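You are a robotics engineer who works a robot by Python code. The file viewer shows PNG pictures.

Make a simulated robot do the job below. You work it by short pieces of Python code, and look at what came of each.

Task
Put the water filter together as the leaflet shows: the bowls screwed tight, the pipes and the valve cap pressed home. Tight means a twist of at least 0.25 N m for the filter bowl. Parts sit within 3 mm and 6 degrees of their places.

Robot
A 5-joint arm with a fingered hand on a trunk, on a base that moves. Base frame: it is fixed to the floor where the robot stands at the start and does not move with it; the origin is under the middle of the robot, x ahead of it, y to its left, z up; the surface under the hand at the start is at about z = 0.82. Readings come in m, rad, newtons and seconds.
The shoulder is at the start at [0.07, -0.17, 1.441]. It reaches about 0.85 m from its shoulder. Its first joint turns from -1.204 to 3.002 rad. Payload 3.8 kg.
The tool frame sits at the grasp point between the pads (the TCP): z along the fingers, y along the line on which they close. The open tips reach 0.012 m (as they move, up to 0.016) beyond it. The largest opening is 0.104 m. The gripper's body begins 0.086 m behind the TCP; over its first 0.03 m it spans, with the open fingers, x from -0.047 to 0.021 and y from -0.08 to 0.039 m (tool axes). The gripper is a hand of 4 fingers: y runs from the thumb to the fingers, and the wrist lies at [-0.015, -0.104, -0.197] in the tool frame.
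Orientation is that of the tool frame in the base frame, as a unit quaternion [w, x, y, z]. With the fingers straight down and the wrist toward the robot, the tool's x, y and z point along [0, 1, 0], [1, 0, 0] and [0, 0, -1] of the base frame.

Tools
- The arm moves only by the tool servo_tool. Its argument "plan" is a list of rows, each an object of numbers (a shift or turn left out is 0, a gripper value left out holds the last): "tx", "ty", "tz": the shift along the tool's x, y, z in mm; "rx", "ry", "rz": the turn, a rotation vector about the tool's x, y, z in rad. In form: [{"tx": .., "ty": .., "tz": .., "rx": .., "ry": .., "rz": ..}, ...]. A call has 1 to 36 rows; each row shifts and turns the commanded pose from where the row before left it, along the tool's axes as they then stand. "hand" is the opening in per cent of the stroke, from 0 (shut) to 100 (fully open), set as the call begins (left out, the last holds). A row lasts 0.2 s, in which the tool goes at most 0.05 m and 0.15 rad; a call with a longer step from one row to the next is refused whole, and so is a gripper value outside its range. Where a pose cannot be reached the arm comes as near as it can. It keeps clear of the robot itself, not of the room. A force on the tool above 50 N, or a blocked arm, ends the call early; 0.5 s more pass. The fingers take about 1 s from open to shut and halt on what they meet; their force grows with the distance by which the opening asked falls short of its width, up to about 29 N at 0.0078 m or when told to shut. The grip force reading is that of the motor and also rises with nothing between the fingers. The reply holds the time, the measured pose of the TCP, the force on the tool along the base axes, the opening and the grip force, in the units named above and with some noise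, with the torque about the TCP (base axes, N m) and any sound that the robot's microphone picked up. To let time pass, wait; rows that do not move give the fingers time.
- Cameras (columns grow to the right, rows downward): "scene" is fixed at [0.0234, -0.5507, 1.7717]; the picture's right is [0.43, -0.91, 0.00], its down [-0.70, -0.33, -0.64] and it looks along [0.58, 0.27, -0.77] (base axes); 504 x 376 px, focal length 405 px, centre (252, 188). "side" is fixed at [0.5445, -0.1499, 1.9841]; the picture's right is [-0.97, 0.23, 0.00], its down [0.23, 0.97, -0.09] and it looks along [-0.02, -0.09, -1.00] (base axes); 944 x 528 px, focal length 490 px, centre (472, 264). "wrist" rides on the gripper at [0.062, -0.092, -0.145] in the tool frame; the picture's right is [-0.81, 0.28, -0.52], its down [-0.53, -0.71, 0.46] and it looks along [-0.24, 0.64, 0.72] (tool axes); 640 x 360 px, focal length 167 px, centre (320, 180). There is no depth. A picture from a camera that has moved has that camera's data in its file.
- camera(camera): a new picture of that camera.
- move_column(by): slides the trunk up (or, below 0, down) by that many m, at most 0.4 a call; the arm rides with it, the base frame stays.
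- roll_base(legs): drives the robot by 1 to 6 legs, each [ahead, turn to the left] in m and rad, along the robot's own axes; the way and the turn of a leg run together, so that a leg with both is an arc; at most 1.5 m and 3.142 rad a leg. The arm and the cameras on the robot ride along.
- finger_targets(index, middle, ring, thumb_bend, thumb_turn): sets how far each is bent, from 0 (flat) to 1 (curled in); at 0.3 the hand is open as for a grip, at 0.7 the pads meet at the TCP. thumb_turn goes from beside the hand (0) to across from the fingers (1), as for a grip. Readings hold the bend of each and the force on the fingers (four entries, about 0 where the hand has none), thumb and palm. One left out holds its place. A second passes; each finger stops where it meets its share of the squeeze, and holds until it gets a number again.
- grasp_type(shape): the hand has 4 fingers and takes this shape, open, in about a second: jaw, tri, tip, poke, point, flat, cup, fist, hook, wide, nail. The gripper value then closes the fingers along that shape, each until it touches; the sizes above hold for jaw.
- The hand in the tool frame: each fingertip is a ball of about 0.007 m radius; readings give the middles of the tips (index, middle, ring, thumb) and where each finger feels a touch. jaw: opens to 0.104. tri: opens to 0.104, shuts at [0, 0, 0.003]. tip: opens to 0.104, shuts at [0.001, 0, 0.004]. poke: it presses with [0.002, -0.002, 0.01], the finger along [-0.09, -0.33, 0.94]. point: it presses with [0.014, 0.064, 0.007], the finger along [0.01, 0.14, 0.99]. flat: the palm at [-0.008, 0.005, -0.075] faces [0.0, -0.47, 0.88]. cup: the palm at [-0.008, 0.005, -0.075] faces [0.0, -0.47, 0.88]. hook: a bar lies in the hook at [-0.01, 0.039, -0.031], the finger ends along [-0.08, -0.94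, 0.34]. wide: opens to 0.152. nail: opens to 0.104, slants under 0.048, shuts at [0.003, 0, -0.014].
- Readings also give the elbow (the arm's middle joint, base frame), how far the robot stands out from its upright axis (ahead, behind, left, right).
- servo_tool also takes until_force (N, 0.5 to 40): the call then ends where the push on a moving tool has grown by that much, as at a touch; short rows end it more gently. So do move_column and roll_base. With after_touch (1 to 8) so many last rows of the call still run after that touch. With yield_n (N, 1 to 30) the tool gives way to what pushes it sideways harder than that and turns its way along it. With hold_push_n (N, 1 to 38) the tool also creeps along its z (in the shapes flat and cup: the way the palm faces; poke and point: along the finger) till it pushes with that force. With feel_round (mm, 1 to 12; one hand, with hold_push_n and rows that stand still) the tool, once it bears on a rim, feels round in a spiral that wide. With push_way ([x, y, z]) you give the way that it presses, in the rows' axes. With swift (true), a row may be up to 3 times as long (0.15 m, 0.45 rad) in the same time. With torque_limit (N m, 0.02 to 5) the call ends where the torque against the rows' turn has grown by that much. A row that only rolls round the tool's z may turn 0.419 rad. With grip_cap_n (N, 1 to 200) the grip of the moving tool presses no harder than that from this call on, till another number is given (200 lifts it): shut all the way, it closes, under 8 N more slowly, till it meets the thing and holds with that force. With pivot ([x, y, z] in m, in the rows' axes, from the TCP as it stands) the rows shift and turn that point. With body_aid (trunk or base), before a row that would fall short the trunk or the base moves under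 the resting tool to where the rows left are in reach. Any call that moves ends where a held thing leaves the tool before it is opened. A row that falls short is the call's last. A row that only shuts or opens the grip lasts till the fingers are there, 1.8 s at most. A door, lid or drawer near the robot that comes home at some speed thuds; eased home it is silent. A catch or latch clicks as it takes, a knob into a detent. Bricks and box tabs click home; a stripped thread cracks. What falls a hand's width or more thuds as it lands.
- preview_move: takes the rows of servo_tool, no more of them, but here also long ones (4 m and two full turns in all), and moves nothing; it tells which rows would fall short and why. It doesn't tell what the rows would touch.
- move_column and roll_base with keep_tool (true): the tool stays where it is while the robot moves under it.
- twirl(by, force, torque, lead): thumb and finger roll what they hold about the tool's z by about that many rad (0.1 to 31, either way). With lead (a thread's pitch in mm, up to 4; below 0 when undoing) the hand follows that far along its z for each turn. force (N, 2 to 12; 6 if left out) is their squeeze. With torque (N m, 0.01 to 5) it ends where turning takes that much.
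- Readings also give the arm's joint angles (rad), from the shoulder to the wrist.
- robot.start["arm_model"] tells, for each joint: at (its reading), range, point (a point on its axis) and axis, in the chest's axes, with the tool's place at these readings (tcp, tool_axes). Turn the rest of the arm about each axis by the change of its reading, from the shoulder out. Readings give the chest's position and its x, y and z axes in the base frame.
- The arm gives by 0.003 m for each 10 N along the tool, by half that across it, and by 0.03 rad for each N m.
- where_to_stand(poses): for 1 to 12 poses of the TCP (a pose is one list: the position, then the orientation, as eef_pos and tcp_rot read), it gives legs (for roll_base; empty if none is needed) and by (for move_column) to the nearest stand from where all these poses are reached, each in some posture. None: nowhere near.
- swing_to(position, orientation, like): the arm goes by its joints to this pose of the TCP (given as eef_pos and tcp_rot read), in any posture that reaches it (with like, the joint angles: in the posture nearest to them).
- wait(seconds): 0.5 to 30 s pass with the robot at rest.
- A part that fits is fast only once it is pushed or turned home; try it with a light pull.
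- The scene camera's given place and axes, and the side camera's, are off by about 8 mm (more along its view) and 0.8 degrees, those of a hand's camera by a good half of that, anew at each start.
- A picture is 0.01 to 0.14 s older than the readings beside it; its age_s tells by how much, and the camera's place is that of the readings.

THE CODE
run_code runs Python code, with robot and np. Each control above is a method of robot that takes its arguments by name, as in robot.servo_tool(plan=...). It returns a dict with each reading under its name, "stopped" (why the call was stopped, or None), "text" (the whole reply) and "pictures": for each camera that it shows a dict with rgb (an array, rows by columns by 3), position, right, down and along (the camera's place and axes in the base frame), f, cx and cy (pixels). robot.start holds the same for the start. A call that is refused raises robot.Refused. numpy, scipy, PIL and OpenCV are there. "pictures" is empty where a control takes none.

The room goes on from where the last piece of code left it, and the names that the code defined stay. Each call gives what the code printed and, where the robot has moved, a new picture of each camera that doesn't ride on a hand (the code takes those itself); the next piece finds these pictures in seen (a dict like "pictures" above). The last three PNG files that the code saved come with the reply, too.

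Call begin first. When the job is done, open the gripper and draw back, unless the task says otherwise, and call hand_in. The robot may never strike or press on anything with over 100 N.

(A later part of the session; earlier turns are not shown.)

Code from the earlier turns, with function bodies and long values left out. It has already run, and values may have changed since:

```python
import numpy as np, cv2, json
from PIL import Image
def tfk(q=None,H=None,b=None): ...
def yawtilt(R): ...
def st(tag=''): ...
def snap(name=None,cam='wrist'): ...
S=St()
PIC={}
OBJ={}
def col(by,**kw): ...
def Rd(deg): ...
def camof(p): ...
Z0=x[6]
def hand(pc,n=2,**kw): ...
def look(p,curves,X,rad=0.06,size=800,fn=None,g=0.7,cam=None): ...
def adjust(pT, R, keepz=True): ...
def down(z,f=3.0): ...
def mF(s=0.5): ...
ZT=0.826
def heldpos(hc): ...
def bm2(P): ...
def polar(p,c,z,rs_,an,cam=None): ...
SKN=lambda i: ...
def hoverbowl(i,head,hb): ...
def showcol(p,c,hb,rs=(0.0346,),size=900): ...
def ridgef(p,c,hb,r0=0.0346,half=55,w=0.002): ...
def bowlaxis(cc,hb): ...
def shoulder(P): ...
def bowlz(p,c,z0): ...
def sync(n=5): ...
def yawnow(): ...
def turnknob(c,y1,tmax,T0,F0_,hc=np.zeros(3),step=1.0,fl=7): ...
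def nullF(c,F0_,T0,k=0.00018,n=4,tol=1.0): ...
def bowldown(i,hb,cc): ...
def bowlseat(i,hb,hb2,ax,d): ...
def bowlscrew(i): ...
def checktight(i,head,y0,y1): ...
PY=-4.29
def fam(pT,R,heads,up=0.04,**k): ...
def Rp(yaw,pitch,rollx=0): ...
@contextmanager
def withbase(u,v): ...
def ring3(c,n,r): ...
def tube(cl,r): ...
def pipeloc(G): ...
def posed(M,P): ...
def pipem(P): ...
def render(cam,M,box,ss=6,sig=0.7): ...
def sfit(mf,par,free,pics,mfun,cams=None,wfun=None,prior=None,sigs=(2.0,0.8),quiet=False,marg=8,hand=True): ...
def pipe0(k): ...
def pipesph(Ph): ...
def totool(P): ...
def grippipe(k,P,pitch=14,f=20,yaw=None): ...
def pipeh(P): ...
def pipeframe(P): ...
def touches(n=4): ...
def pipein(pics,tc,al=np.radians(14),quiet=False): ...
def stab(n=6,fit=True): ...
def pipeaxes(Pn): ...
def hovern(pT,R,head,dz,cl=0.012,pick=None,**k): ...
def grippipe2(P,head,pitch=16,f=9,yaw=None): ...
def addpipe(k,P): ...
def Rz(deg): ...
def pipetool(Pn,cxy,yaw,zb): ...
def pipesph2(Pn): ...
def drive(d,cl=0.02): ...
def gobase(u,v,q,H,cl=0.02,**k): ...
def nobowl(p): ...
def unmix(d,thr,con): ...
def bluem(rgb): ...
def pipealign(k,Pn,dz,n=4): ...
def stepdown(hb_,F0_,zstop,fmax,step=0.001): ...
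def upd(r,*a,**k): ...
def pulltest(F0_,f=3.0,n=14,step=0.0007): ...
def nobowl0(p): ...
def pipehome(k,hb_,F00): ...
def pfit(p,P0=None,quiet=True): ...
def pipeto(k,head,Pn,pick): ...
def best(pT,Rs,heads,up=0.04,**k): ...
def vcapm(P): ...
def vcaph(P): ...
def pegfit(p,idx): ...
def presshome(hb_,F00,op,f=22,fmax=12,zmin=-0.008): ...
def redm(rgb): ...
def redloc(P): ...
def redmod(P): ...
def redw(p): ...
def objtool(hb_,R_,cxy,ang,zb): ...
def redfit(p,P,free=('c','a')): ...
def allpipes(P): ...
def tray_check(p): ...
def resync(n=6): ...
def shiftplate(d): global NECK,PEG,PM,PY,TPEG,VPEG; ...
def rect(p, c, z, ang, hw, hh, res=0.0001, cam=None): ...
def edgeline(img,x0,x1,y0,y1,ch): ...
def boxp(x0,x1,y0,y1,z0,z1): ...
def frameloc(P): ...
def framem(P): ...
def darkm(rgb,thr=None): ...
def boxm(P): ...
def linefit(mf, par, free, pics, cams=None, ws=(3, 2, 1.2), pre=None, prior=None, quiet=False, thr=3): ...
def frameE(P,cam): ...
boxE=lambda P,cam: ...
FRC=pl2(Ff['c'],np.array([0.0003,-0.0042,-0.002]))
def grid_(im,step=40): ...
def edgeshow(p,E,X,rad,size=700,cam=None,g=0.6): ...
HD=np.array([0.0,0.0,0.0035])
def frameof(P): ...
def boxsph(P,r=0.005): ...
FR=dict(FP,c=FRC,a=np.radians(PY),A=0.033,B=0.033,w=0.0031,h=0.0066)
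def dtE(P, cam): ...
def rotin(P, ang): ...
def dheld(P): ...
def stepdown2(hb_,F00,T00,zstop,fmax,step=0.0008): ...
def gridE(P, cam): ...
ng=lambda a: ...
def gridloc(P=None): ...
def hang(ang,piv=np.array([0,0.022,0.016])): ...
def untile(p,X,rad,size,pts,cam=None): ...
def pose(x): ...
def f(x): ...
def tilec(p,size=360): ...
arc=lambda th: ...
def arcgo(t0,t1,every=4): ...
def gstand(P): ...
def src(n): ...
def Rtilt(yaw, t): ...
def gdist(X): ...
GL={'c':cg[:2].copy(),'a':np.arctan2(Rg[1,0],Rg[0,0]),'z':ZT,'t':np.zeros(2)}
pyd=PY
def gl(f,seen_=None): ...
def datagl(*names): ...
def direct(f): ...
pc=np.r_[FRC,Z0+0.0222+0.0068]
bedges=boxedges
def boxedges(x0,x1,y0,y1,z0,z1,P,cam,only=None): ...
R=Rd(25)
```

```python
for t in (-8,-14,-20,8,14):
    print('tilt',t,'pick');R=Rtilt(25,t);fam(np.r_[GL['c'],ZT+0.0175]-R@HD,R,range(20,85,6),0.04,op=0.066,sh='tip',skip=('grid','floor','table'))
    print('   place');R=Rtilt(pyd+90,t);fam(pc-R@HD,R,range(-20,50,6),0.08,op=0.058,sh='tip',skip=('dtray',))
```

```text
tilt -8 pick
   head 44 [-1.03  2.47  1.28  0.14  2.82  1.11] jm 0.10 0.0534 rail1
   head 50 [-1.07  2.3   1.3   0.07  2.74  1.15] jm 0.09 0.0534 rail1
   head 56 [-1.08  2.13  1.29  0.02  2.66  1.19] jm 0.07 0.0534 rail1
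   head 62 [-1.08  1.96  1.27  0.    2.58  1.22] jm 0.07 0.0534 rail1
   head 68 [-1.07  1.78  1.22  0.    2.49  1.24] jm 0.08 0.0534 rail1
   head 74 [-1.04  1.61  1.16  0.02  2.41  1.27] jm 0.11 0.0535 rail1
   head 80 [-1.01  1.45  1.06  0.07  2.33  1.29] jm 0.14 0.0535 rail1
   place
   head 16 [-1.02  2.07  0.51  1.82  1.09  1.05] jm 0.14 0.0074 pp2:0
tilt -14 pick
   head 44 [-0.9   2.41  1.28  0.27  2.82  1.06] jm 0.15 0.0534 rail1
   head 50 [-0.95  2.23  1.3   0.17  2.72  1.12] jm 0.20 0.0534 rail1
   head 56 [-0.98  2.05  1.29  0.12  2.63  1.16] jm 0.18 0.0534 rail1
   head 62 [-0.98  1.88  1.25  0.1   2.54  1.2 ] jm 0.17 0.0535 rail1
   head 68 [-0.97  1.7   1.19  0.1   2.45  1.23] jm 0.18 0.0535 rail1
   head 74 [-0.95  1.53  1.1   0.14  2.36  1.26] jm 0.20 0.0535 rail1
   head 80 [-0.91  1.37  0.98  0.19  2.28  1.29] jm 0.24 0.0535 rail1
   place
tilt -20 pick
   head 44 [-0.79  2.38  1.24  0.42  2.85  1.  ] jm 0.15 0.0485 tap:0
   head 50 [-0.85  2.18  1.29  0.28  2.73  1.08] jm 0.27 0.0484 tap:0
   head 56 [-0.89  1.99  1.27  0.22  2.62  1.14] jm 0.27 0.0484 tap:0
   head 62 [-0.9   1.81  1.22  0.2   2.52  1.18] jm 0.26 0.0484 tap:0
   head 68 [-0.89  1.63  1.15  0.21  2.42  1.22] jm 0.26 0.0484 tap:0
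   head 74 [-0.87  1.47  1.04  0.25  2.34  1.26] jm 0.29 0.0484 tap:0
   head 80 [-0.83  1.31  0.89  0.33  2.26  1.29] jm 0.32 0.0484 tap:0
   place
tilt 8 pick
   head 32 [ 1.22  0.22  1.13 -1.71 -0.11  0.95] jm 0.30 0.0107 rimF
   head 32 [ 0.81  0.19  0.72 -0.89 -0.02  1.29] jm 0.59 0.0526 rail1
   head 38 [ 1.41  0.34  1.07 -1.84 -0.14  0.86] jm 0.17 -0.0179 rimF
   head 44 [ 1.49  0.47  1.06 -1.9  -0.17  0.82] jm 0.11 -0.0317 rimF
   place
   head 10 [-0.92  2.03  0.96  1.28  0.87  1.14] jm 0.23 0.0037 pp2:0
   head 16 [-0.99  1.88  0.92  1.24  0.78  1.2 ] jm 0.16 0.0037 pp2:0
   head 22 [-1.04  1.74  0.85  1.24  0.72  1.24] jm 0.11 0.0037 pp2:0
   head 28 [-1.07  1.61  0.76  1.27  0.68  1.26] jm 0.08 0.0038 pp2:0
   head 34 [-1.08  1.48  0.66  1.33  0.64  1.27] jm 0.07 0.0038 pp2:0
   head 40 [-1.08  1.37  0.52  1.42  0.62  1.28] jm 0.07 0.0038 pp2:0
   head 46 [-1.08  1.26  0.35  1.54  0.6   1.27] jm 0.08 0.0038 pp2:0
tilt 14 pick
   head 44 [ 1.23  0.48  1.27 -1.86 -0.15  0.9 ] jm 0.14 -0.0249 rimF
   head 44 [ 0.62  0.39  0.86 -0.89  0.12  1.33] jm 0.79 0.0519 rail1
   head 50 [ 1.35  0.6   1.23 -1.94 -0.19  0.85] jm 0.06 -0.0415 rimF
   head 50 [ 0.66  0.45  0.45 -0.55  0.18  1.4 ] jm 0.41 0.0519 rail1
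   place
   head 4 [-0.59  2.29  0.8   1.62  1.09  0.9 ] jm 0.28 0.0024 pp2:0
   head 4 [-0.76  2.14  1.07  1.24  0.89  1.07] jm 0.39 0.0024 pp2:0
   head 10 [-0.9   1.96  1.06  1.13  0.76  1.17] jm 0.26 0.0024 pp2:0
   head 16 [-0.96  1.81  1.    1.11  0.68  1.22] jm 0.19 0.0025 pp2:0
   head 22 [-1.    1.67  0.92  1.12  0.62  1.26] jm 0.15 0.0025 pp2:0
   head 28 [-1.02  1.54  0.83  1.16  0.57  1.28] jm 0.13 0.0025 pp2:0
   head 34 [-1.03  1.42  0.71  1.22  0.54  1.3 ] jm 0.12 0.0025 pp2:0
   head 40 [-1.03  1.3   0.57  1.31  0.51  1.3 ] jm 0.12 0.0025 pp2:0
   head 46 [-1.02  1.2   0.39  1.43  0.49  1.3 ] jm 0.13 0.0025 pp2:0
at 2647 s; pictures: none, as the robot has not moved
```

```python
TG=8
def gpick(GL,off=0.004,zp=0.0172):
    a=GL['a'];R=Rtilt(np.degrees(a),TG);c=np.r_[GL['c']-off*np.array([-np.sin(a),np.cos(a)]),ZT+zp];return c-R@HD,R
pg,Rpg=gpick(GL)
ok=hovern(pg,Rpg,33,0.045,cl=0.015,pick=lambda x:x[5]);print(ok);st()
p=snap('g5')
GD_=dict(GL,A=0.025,B=0.025,h=0.022)
o=linefit(gridE,GD_,['c','a'],[PIC['g5']],pre=ng)
o2=linefit(gridE,GD_,['c','a'],[PIC['g4']],pre=ng)
cur=[e for m in posed(gridloc(),o)[:6] for e in bedges(m)]
Image.fromarray(np.hstack([look(p,cur,np.r_[o['c'],ZT+0.02],0.07,800),look(p,[],np.r_[o['c'],ZT+0.02],0.07,800)])).save('a.png')
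```

```text
True
 t=2664 T [0.7047 0.1501 0.8917] read [0.7037 0.1504 0.8907] yaw 24.9 tilt 7.9 q [ 0.8331  0.1929  0.5643 -0.7589 -0.0143] H 1.3661 F [0.5, -0.1, -0.8] open 0.07 grip 0.0 stop None 
linefit n 50 med 0.25 {'c': [0.7029, 0.1505], 'a': 0.4433}
linefit n 48 med 0.51 {'c': [0.7066, 0.1487], 'a': 0.4439}
at 2664 s; pictures: scene, side, a.png
```

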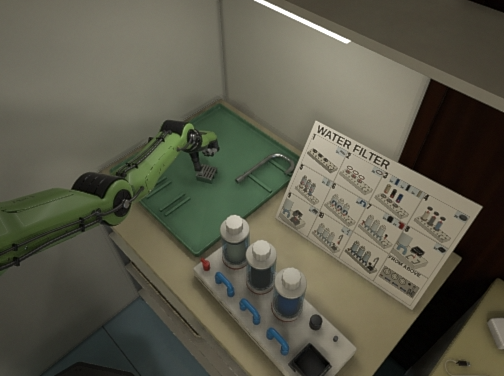

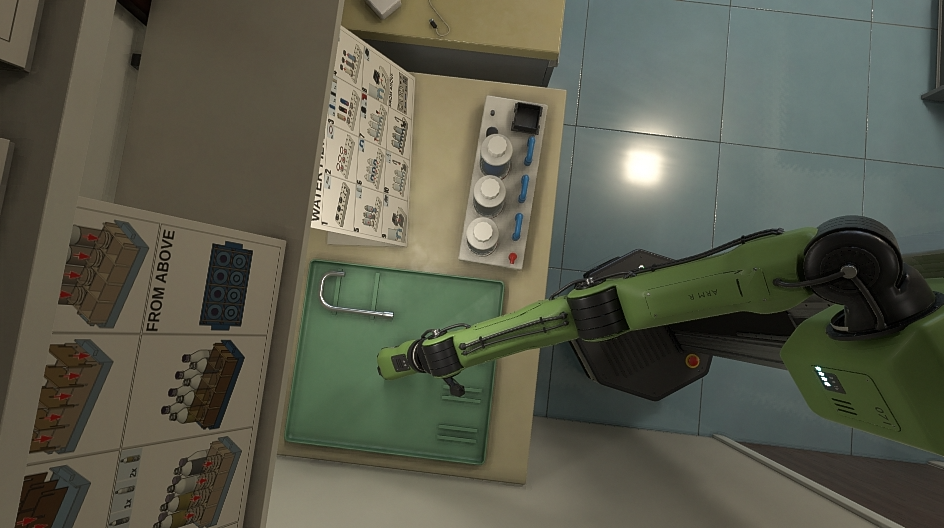

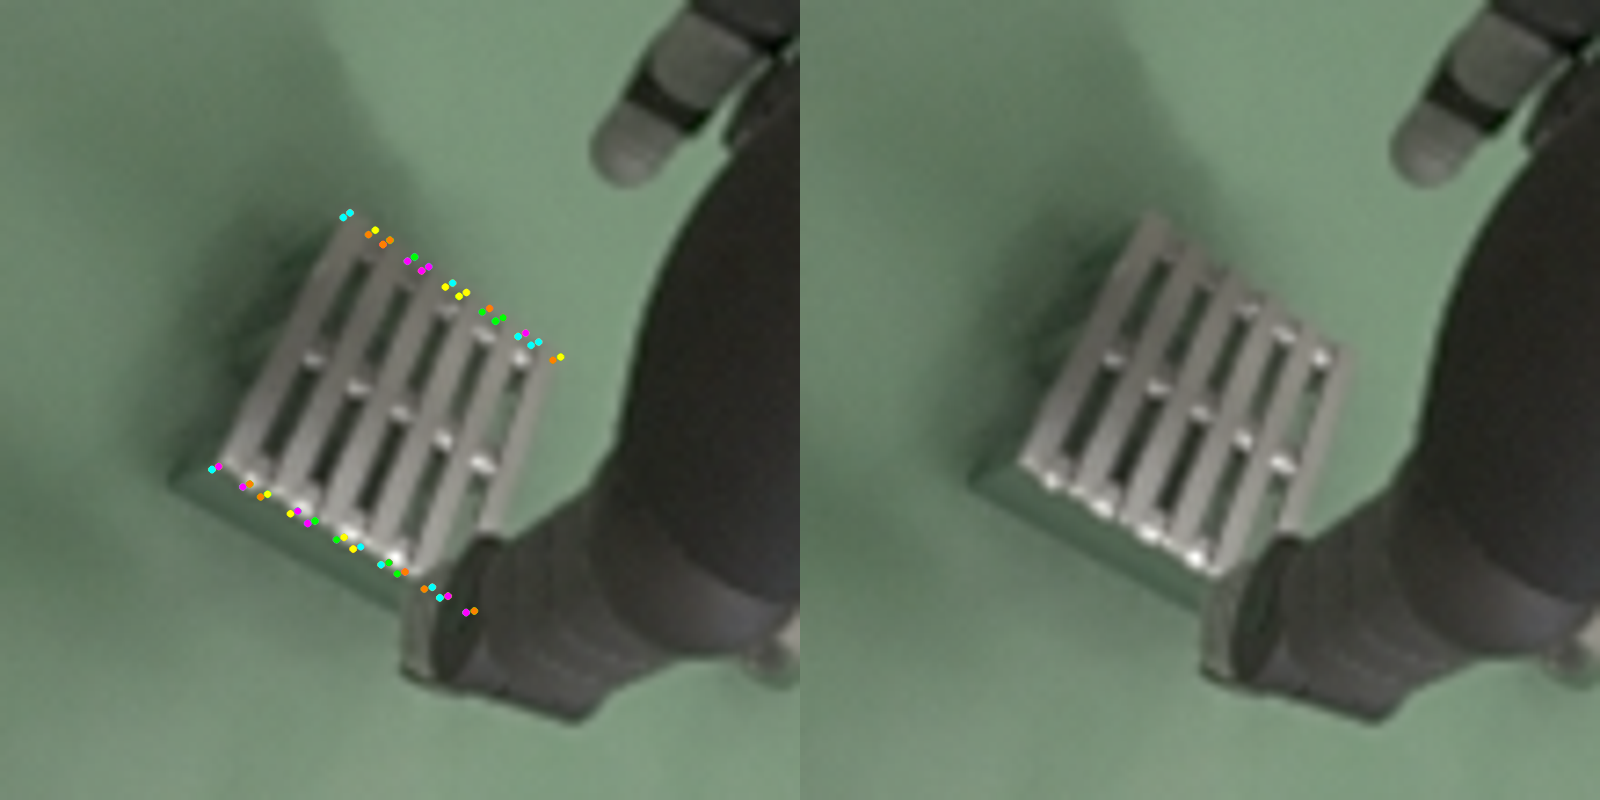

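```python
o=linefit(gridE,dict(GD_,c=o['c'],a=o['a']),['c','a','A','B'],[PIC['g5']],pre=ng)
GL=dict(GL,c=o['c'],a=o['a']);pg,Rpg=gpick(GL)
adjust(pg+[0,0,0.045],Rpg);hand(60,3);st()
down(pg[2],2.5);Fb=mF(0.8);st()
hand(0,8,grip_cap_n=3);st();print(mF()-Fb);print(touches())
hand(0,5,grip_cap_n=8);st();print(mF()-Fb);print(touches())
p=snap('g6');Image.fromarray(look(p,[],np.r_[GL['c'],ZT+0.02],0.07,800)).save('a.png')
```

```text
linefit n 50 med 0.21 {'c': [0.7029, 0.1508], 'a': 0.4362, 'A': 0.0253, 'B': 0.0254}
 t=2666 T [0.7044 0.1476 0.8917] read [0.7045 0.1474 0.8915] yaw 25.0 tilt 8.0 q [ 0.8451  0.1937  0.5078 -0.7148 -0.0192] H 1.3749 F [0.3, 0.1, 0.5] open 0.0624 grip 0.0 stop None ['mean force: [0.27, -0.17, 0.02]', "joints allow a turn about the tool's z of: [0.0, 0.0]"]
 t=2671 T [0.7044 0.1478 0.8466] read [0.704  0.1486 0.8459] yaw 25.0 tilt 8.0 q [ 0.8452  0.1937  0.5075 -0.7145 -0.0193] H 1.3299 F [1.3, 0.3, -0.5] open 0.0625 grip 0.1 stop None ['mean force: [-0.41, -0.11, 0.17]']
 t=2673 T [0.7044 0.1478 0.8466] read [0.704  0.1486 0.8457] yaw 25.0 tilt 8.0 q [ 0.8452  0.1937  0.5075 -0.7145 -0.0193] H 1.3299 F [-0.9, 0.2, -0.4] open 0.0464 grip 2.9 stop None ['mean force: [-0.22, -0.04, 0.02]', 'touch: [[0.0003, 0.0236, 0.0039], -, -, [0.0006, -0.0265, 0.0023]]', "joints allow a turn about the tool's z of: [0.0, 0.0]"]
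[ 0.1773  0.3541 -0.38  ]
[array([0.0001, 0.024 , 0.004 ]), None, None, array([-0.0006, -0.026 ,  0.0029])]
 t=2679 T [0.7044 0.1481 0.8465] read [0.7047 0.1477 0.8467] yaw 25.0 tilt 8.0 q [ 0.846   0.1935  0.5053 -0.7133 -0.0198] H 1.3299 F [-0.8, -0.3, -0.4] open 0.0441 grip 7.6 stop None ['mean force: [0.23, -0.22, 0.28]', 'touch: [[0.0003, 0.0241, 0.004], -, -, [-0.0006, -0.0261, 0.0024]]', "joints allow a turn about the tool's z of: [0.0, 0.0]"]
[0.1488 0.2814 0.03  ]
[array([-0.0003,  0.0237,  0.0038]), None, None, array([-0.0003, -0.0261,  0.003 ])]
at 2684 s; pictures: scene, side, a.png
```

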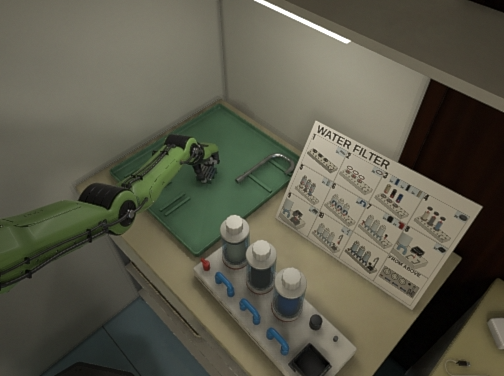

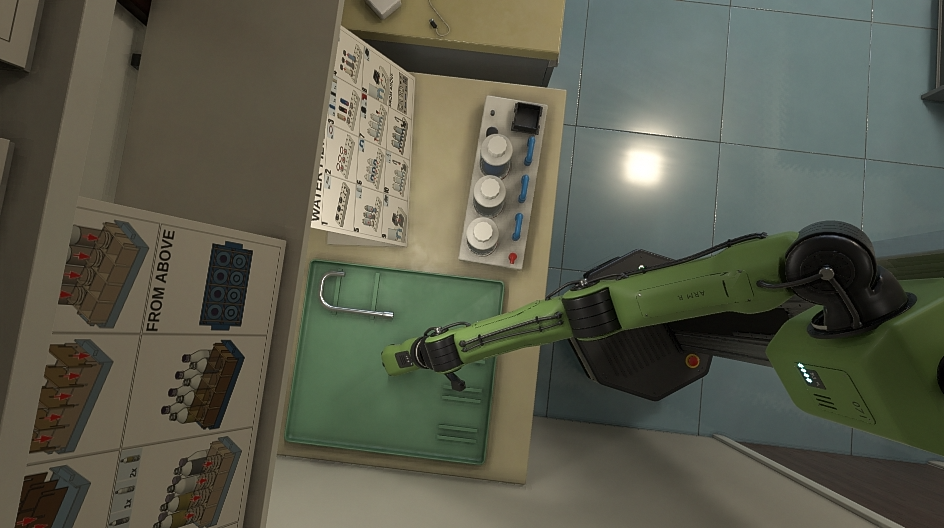

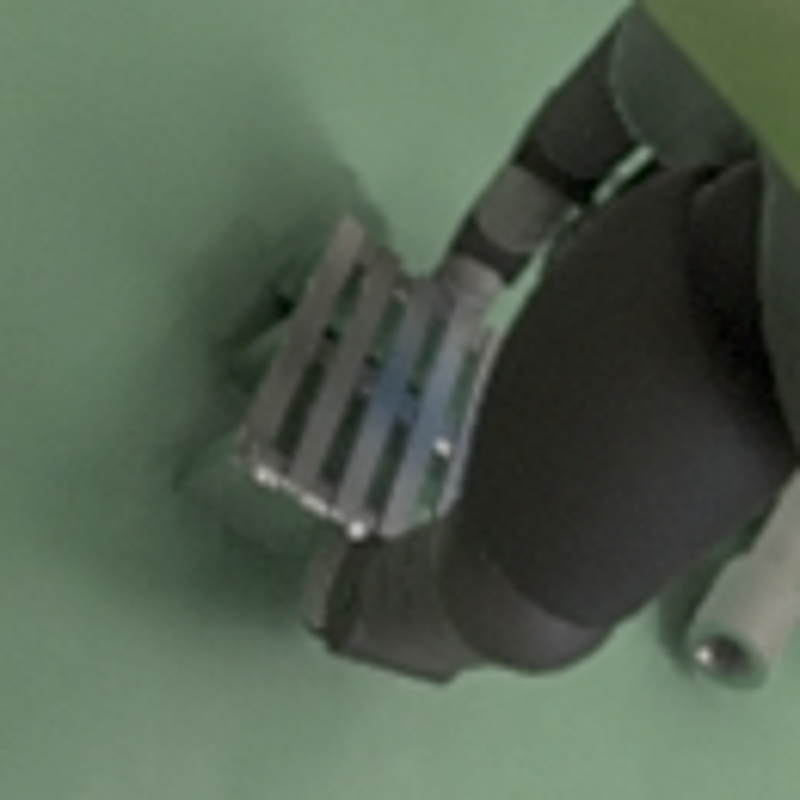

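```python
pT,Rt=tfk();Rg_w=Rz(np.degrees(GL['a']));Rg_t=Rt.T@Rg_w
hb=Rt.T@(np.r_[GL['c'],ZT]-pT);print(hb);hb[1]=-0.0011+ (hb[1]-(Rt.T@(np.r_[GL['c'],pT[2]]-pT))[1]);print(hb)
S.held=np.array([[*(hb+Rg_t@np.array([x,y,0.011])),0.0125] for x in (-0.017,0,0.017) for y in (-0.017,0,0.017)])
del OBJ['grid']
col(0.06);st();print(touches());p=snap('g7')
pT,Rt=tfk();cg=pT+Rt@hb
Image.fromarray(np.hstack([look(PIC['g6'],[],np.r_[GL['c'],ZT+0.02],0.06,800),look(p,[],cg+[0,0,0.02],0.06,800)])).save('a.png')
pp_,Rpl=objtool(hb,Rg_t,FRC,PY+90,Z0+0.0222+0.004);print(pp_,yawtilt(Rpl))
fam(pp_,Rpl,range(4,30,3),0.06,skip=('dtray',))
```

```text
[ 0.0058 -0.0002  0.0199]
[ 0.0058 -0.0011  0.0199]
 t=2685 T [0.7042 0.1483 0.9064] read [0.7034 0.149  0.9062] yaw 25.1 tilt 8.0 q [ 0.8455  0.1932  0.5064 -0.7139 -0.0198] H 1.3899 F [-0.2, 0.6, -0.4] open 0.0435 grip 8.5 stop None ['touch: [[-0.0002, 0.0244, 0.0032], -, -, [-0.0001, -0.0256, 0.0035]]']
[array([0.0001, 0.0237, 0.004 ]), None, None, array([-0.0001, -0.0258,  0.003 ])]
[ 0.4748 -0.4251  0.9072] (np.float64(85.64851004001926), np.float64(8.01580570689064))
   head 7 [-0.68  2.27  0.64  1.76  1.13  0.92] jm 0.25 0.0139 pp2:0
   head 7 [-0.84  2.13  0.95  1.36  0.94  1.1 ] jm 0.31 0.014 pp2:0
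   head 10 [-0.68  2.26  0.44  1.93  1.17  0.88] jm 0.08 0.0139 pp2:0
   head 10 [-0.91  2.04  0.95  1.29  0.88  1.15] jm 0.24 0.014 pp2:0
   head 13 [-0.96  1.96  0.94  1.26  0.83  1.18] jm 0.20 0.014 pp2:0
   head 16 [-0.99  1.89  0.91  1.24  0.79  1.21] jm 0.16 0.014 pp2:0
   head 19 [-1.02  1.82  0.88  1.24  0.76  1.23] jm 0.14 0.014 pp2:0
   head 22 [-1.04  1.75  0.84  1.25  0.73  1.25] jm 0.12 0.014 pp2:0
   head 25 [-1.05  1.68  0.8   1.26  0.71  1.26] jm 0.10 0.0141 pp2:0
   head 28 [-1.06  1.62  0.76  1.28  0.69  1.27] jm 0.09 0.0141 pp2:0
at 2689 s; pictures: scene, side, a.png
```

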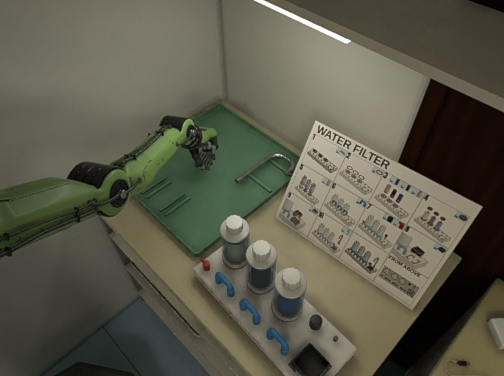

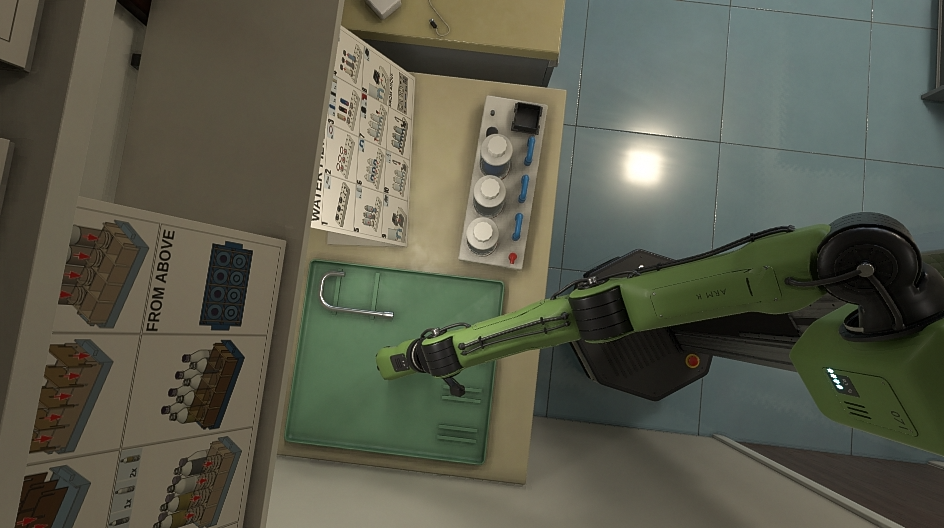

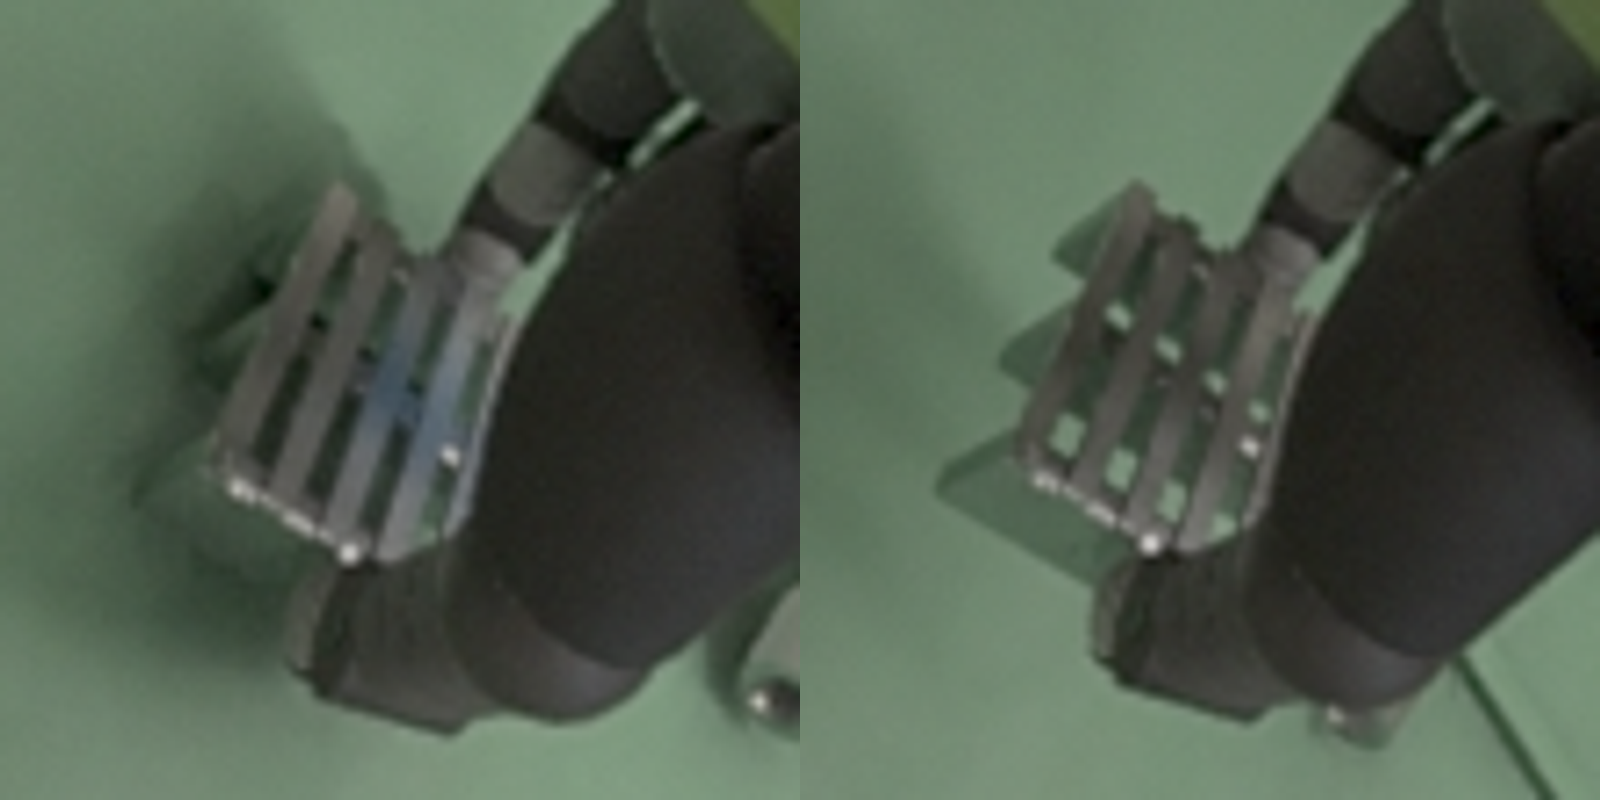

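```python
ok=hovern(pp_,Rpl,12,0.04,cl=0.012,pick=lambda x:x[5]);print(ok);st();print(touches())
p=snap('g8');pT,Rt=tfk();cg=pT+Rt@hb;print(cg)
def heldG():
    pT,Rt=tfk();return [(m@(Rt@Rg_t).T+pT+Rt@hb) for m in gridloc()]
DT=dict(c=FRC.copy(),a=np.radians(PY),z=Z0,t=np.zeros(2),A=0.0283,B=0.0283,h=0.0222)
def sq(P,a,z,n=25):
    t=np.linspace(-a,a,n);Q=np.r_[np.c_[t,0*t+a],np.c_[t,0*t-a],np.c_[0*t+a,t],np.c_[0*t-a,t]];return posed([np.c_[Q,np.full(len(Q),z)]],P)[0]
cur=[sq(DT,0.0283,0.0222),sq(DT,0.0259,0.0222)]+[np.array(m) for m in heldG()[6:]]
Image.fromarray(np.hstack([look(p,cur,np.r_[FRC,Z0+0.04],0.065,900,g=0.5),look(p,[],np.r_[FRC,Z0+0.04],0.065,900,g=0.5)])).save('a.png')
```

```text
True
 t=2716 T [ 0.4754 -0.4246  0.9472] read [ 0.4752 -0.4237  0.9474] yaw 85.7 tilt 8.0 q [-0.9385  1.993   0.9449  1.2673  0.8494] H 1.2114 F [-1.6, -0.1, -0.3] open 0.0437 grip 8.1 stop None ['touch: [[0.0006, 0.0235, 0.0043], -, -, [0.0012, -0.0266, 0.003]]']
[array([0.001 , 0.0238, 0.0039]), None, None, array([ 0.0004, -0.0258,  0.0029])]
[ 0.4723 -0.4252  0.9266]
at 2721 s; pictures: scene, side, a.png
```

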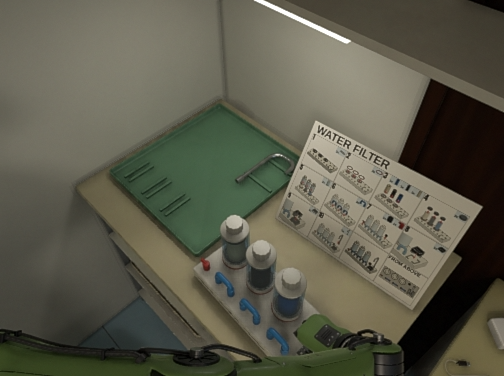

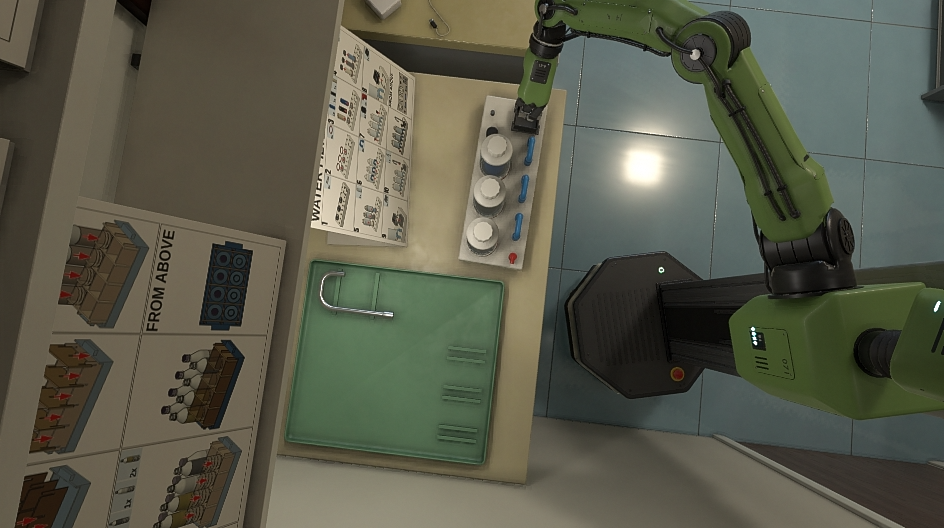

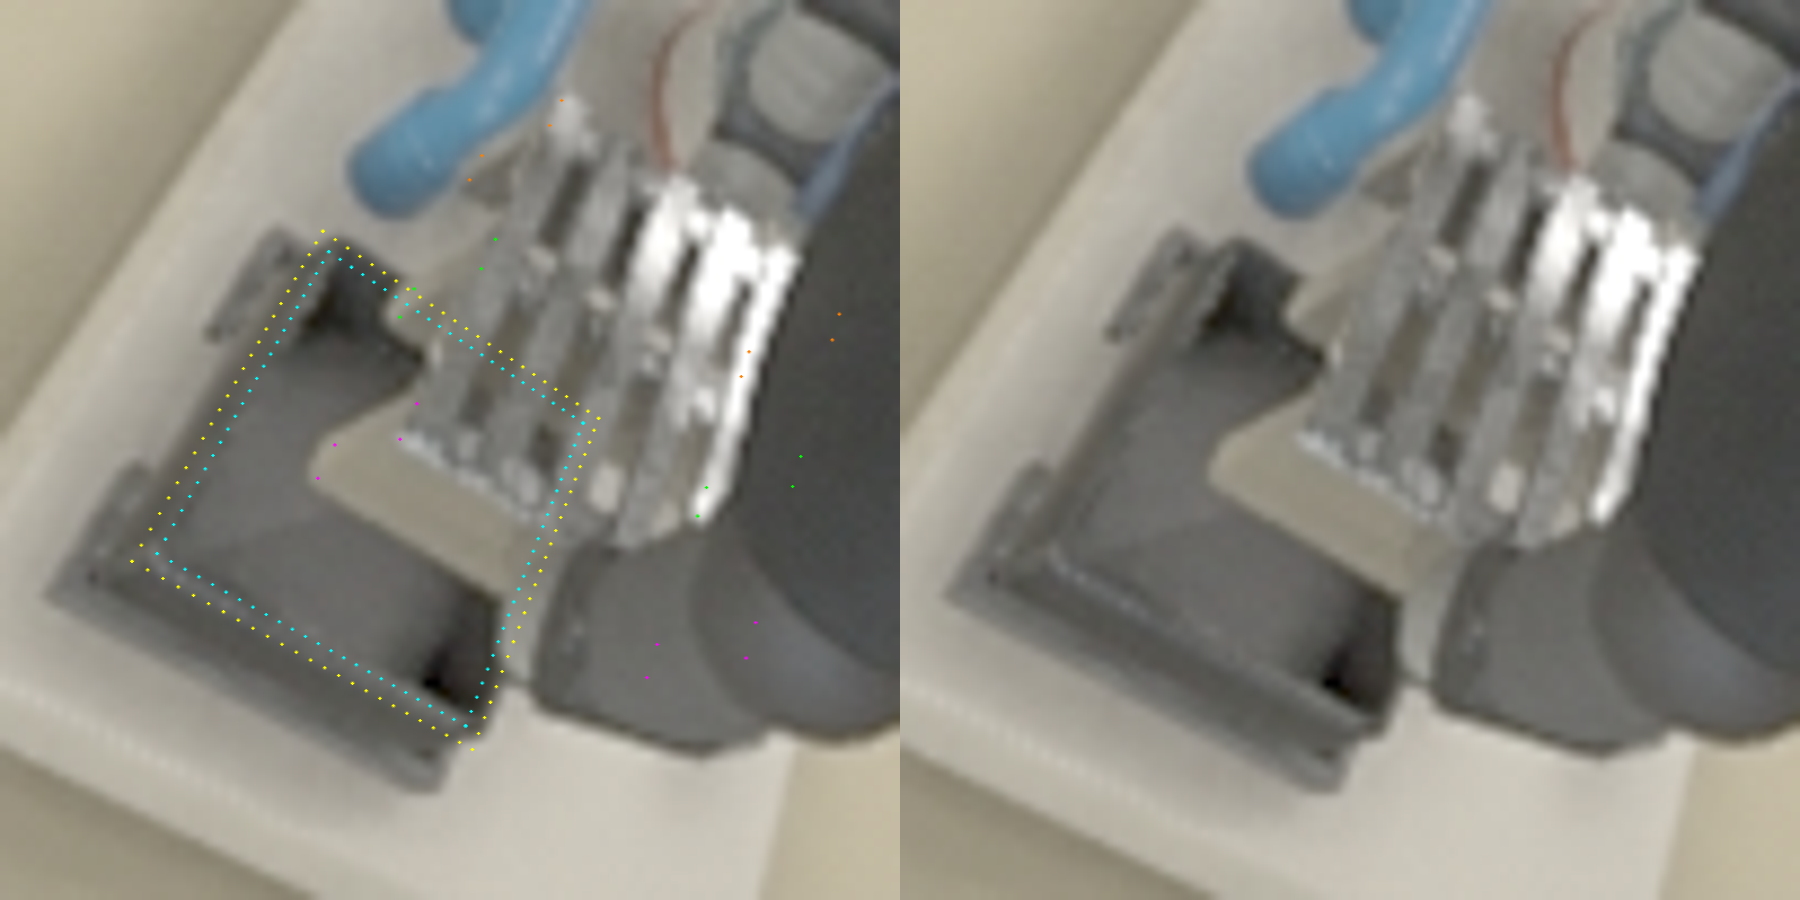

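```python
def lineC(A,B,n=30): return np.array(A)+np.linspace(0,1,n)[:,None]*(np.array(B)-np.array(A))
def gE(P,cam):
    # outline edges of the held grid that the hand camera sees (camera side = +y of the grid, -x)
    a,b,h=P['A'],P['B'],P['h'];E=[]
    E.append(([-a,b,0],[-a,0.004,0]))
    for x in (-a+0.0044,0.0022,a):
        E.append(([x,b,0],[x,b,0.018]))
    E.append(([-a,b,h],[a,b,h]))
    E.append(([a,b,h],[a,0.004,h]))
    E.append(([-a,b,h-0.001],[-a,0.002,h-0.001]))
    L=[]
    for A_,B_ in E:
        V=posed([np.array([A_,B_],float)],P)[0];L.append((V[0],V[1],0))
    return L
p=PIC['g7'];pT7,R7=tfk(p['q'],p['H'],p['b']);c7=pT7+R7@hb;Rw=R7@Rg_t
P7=dict(c=c7[:2],z=c7[2],a=np.arctan2(Rw[1,0],Rw[0,0]),t=np.zeros(2),A=0.025,B=0.025,h=0.022)
o7=linefit(gE,P7,['c','a','z'],[p],ws=(2,1.5,1.2),prior={'z':0.001},thr=2);print(P7)
cur=[lineC(e[0],e[1],14) for e in gE(o7,None)]
im1=look(p,cur,c7+[0,0,0.012],0.04,900,g=0.7)
def dE(P,cam):
    a,h=P['A'],P['h'];i=a-P['w'];E=[([-a,-0.012,h],[-a,0.012,h]),([-0.026,a,h],[-0.012,a,h]),([a,-0.027,h],[a,-0.008,h]),([-i,-i,h],[i,-i,h])]
    L=[]
    for A_,B_ in E:
        V=posed([np.array([A_,B_],float)],P)[0];L.append((V[0],V[1],0))
    return L
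p=PIC['g8'];DT['w']=0.0024
oF=linefit(frameE,dict(FR),['c','a'],[p],ws=(1.5,1.2),thr=4)
oD=linefit(dE,DT,['c'],[p],ws=(1.5,1.2),thr=2)
cur=[lineC(e[0],e[1],14) for e in dE(oD,None)]+[lineC(e[0],e[1],14) for e in frameE(oF,camof(p)) if e[2] is not None]
Image.fromarray(np.hstack([im1,look(p,cur,np.r_[FRC,Z0+0.02],0.05,900,g=0.45)])).save('a.png')
```

```text
linefit n 46 med 0.16 {'c': [0.7012, 0.1511], 'a': 0.4274, 'z': 0.8859}
{'c': array([0.702 , 0.1505]), 'z': np.float64(0.8857211713301278), 'a': np.float64(0.43633012557661355), 't': array([0., 0.]), 'A': 0.025, 'B': 0.025, 'h': 0.022}
linefit n 93 med 0.35 {'c': [0.4726, -0.4267], 'a': -0.077}
linefit n 19 med 0.22 {'c': [0.4733, -0.425]}
at 2721 s; pictures: a.png
```

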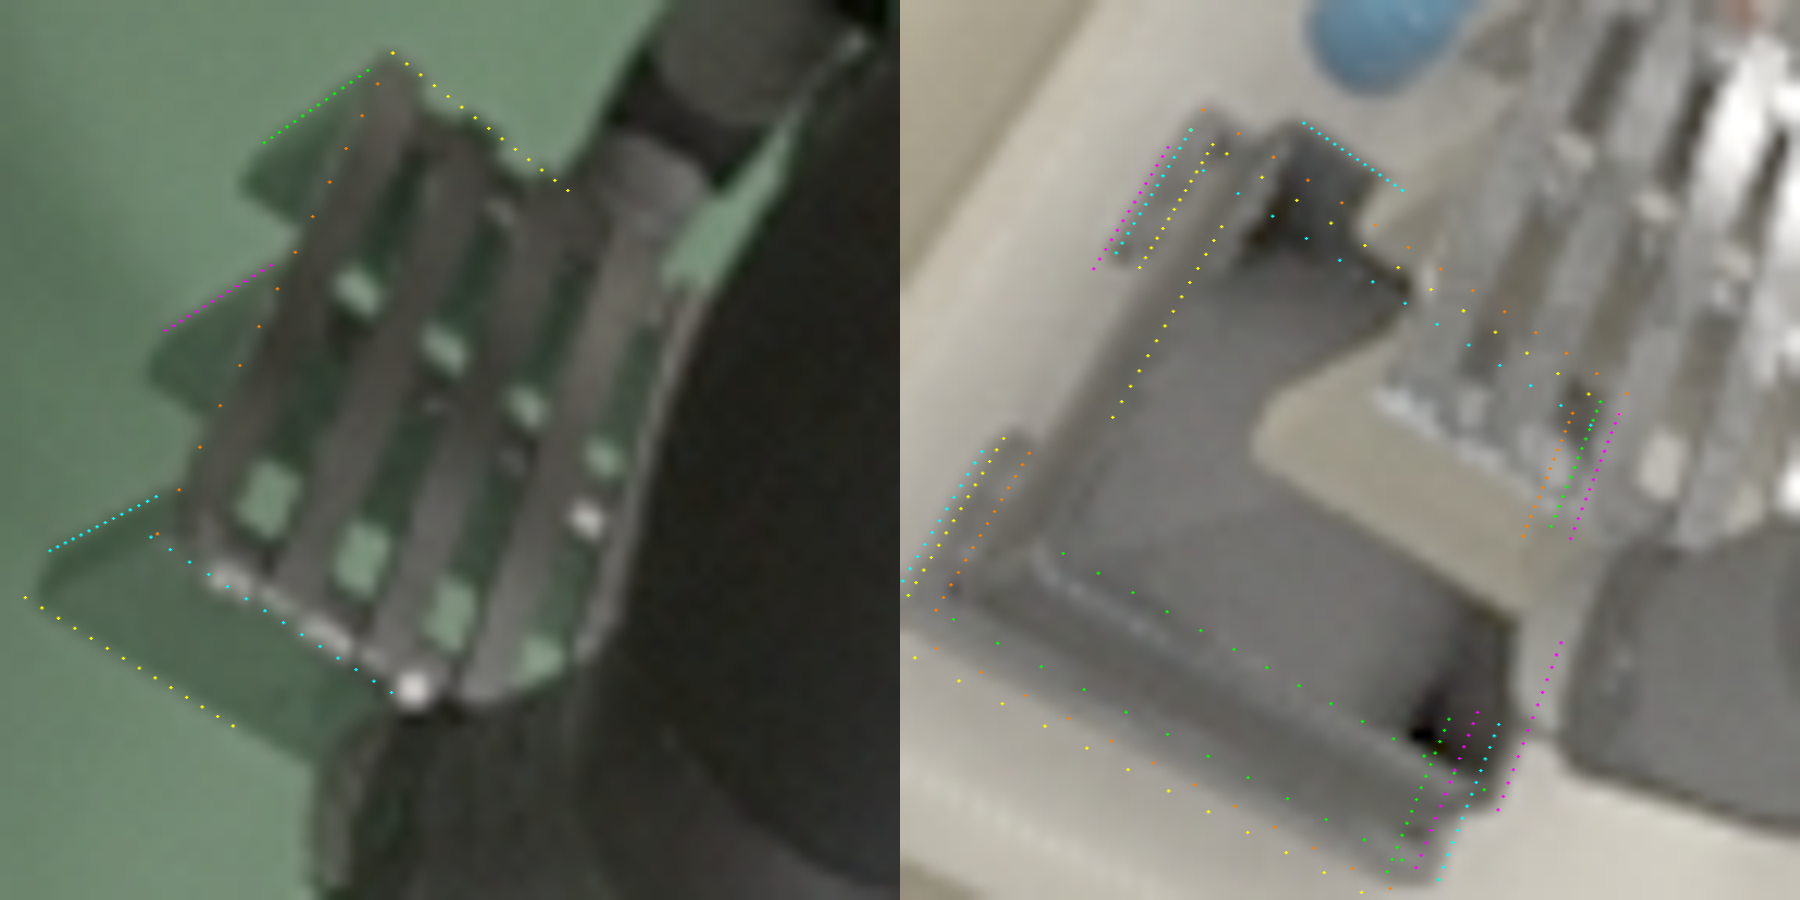

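```python
hb=hb+np.array([0.0008,-0.0004,0])
tgt=np.array([0.4728,-0.4255])
pp_,Rpl=objtool(hb,Rg_t,tgt,PY+90,Z0+0.0222+0.004)
adjust(pp_+[0,0,0.04],Rpl);down(pp_[2],2.0);st();print(heldpos(hb))
p=snap('g9');DT['c']=tgt.copy()
pT,Rt=tfk();cg=pT+Rt@hb;Rw=Rt@Rg_t;P9=dict(c=cg[:2],z=cg[2],a=np.arctan2(Rw[1,0],Rw[0,0]),t=np.zeros(2),A=0.025,B=0.025,h=0.022)
cur=[sq(DT,0.0283,0.0222),sq(DT,0.0259,0.0222)]+[lineC(e[0],e[1],14) for e in gE(P9,None)]
Image.fromarray(np.hstack([look(p,cur,np.r_[FRC,Z0+0.03],0.05,900,g=0.5),look(p,[],np.r_[FRC,Z0+0.03],0.05,900,g=0.5)])).save('a.png')
```

```text
t=2725 T [ 0.4767 -0.4242  0.9073] read [ 0.477  -0.4243  0.9076] yaw 85.7 tilt 8.0 q [-0.9359  1.996   0.9401  1.2738  0.8533] H 1.1688 F [0.8, 1.0, 0.1] open 0.0438 grip 8.1 stop None ['touch: [[0.0011, 0.0237, 0.0037], -, -, [-0.0006, -0.0269, 0.0034]]']
[ 0.4728 -0.4254  0.8867]
at 2725 s; pictures: scene, side, a.png
```

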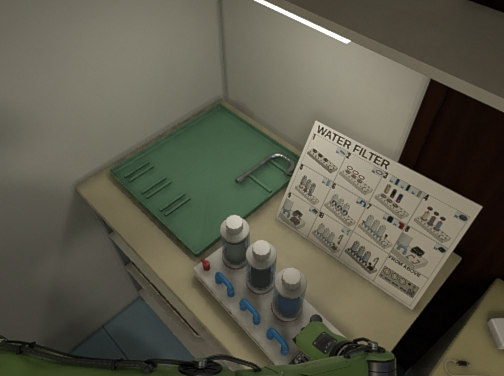

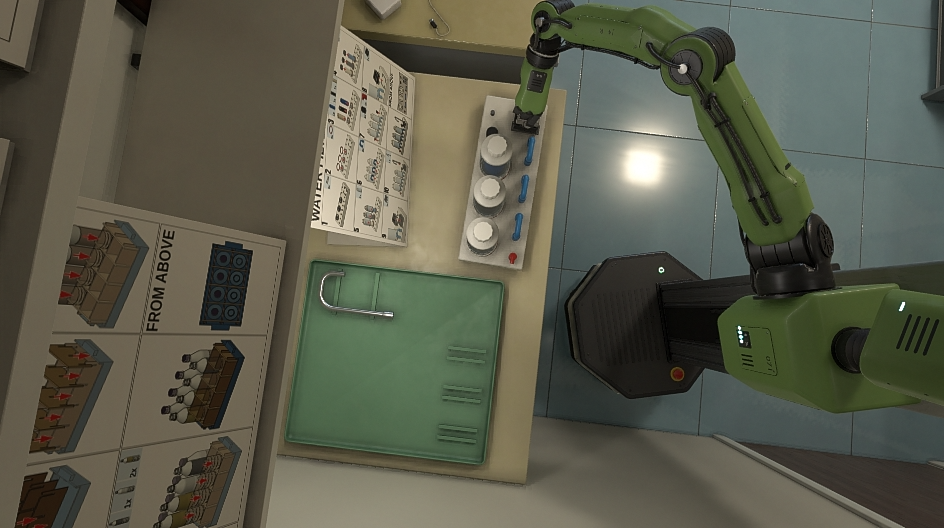

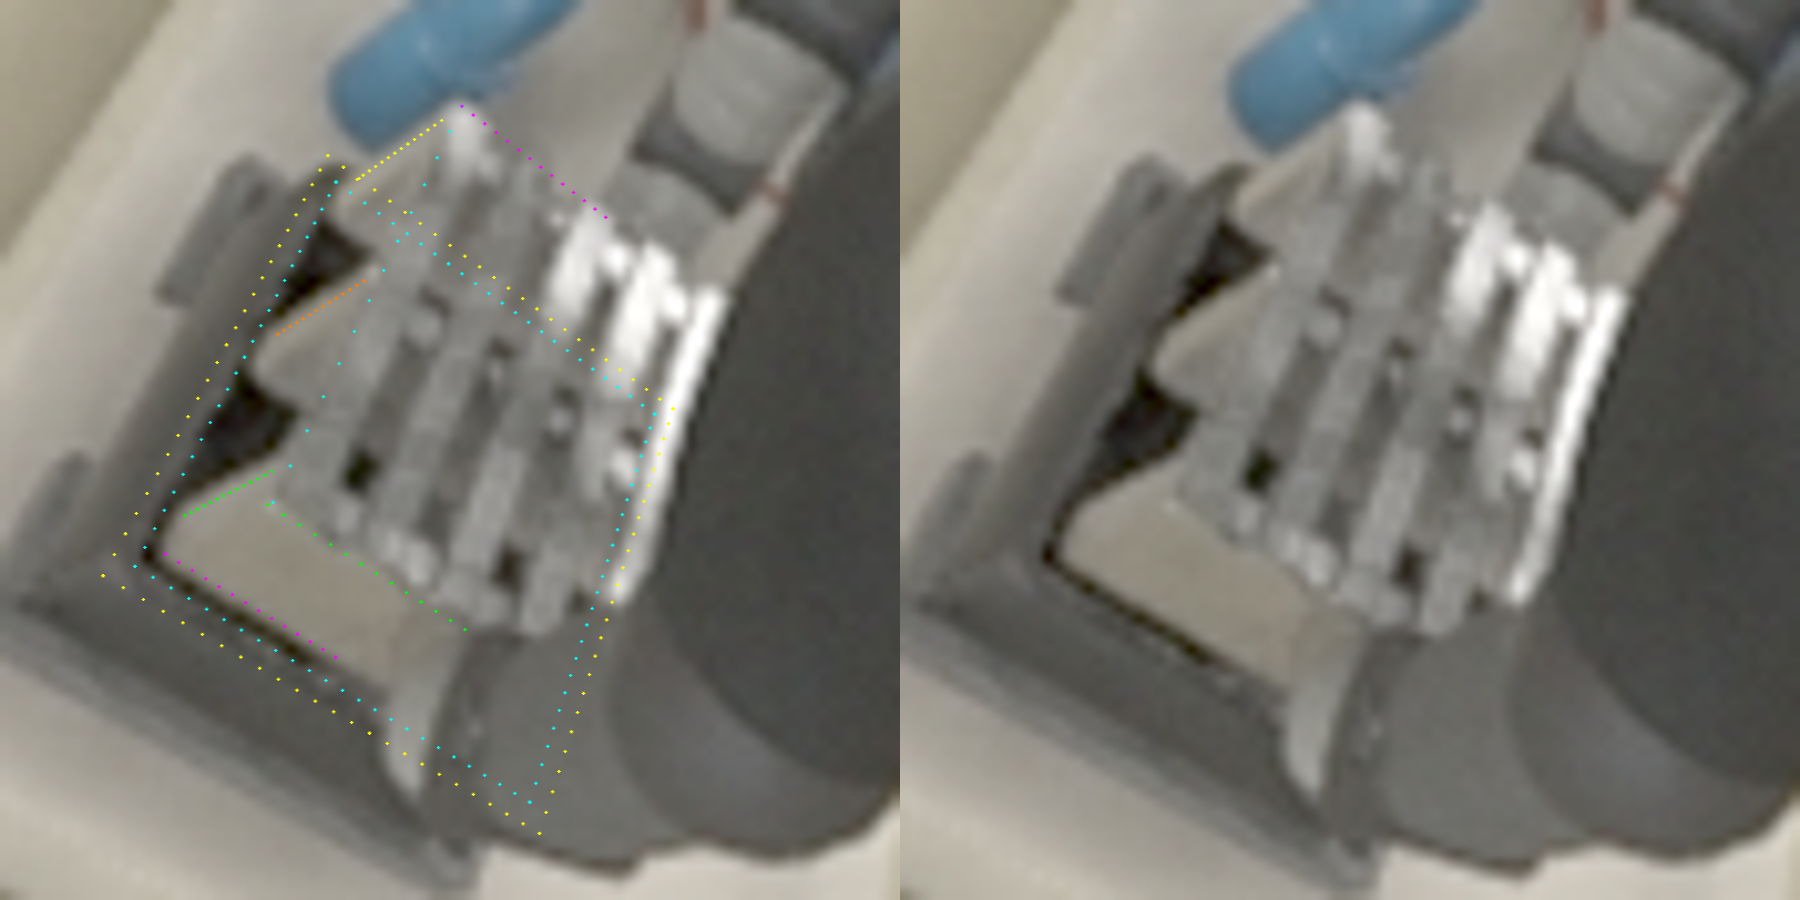

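```python
Fb=mF(1.0)
F_=stepdown(hb,Fb,0.0115,1.3,0.001);st();print(touches())
p=snap('g10');Image.fromarray(look(p,[],np.r_[FRC,Z0+0.03],0.05,900,g=0.5)).save('a.png')
```

```text
25.3:[-0.2, -0.0, 0.1]
24.4:[0.3, 0.2, -0.0]
23.4:[0.3, 0.1, 0.2]
22.4:[-0.2, 0.3, 0.0]
21.4:[-0.4, -0.2, 0.2]
20.4:[-0.0, 0.3, -0.1]
19.4:[0.4, -0.1, 0.3]
18.5:[0.1, 0.2, 0.2]
17.7:[0.2, 0.3, 0.2]
16.7:[-0.2, -0.3, -0.1]
15.8:[0.0, -0.1, 0.1]
14.7:[-0.4, -0.5, -0.1]
13.5:[0.4, 0.1, 1.0]
12.6:[-0.2, 0.5, 1.1]
11.8:[0.2, 0.3, 2.8]
 t=2742 T [ 0.4767 -0.4241  0.8928] read [ 0.4757 -0.4242  0.8932] yaw 85.7 tilt 8.0 q [-0.9355  1.9965  0.9388  1.2759  0.8536] H 1.1538 F [0.8, 0.4, 3.1] open 0.0437 grip 7.7 stop None ['mean force: [0.3, 0.2, 2.41]', 'touch: [[0.0007, 0.0252, 0.0051], -, -, [0.0003, -0.0258, 0.0037]]']
[array([0.001 , 0.024 , 0.0052]), None, None, array([-0.0001, -0.026 ,  0.0027])]
at 2746 s; pictures: scene, side, a.png
```

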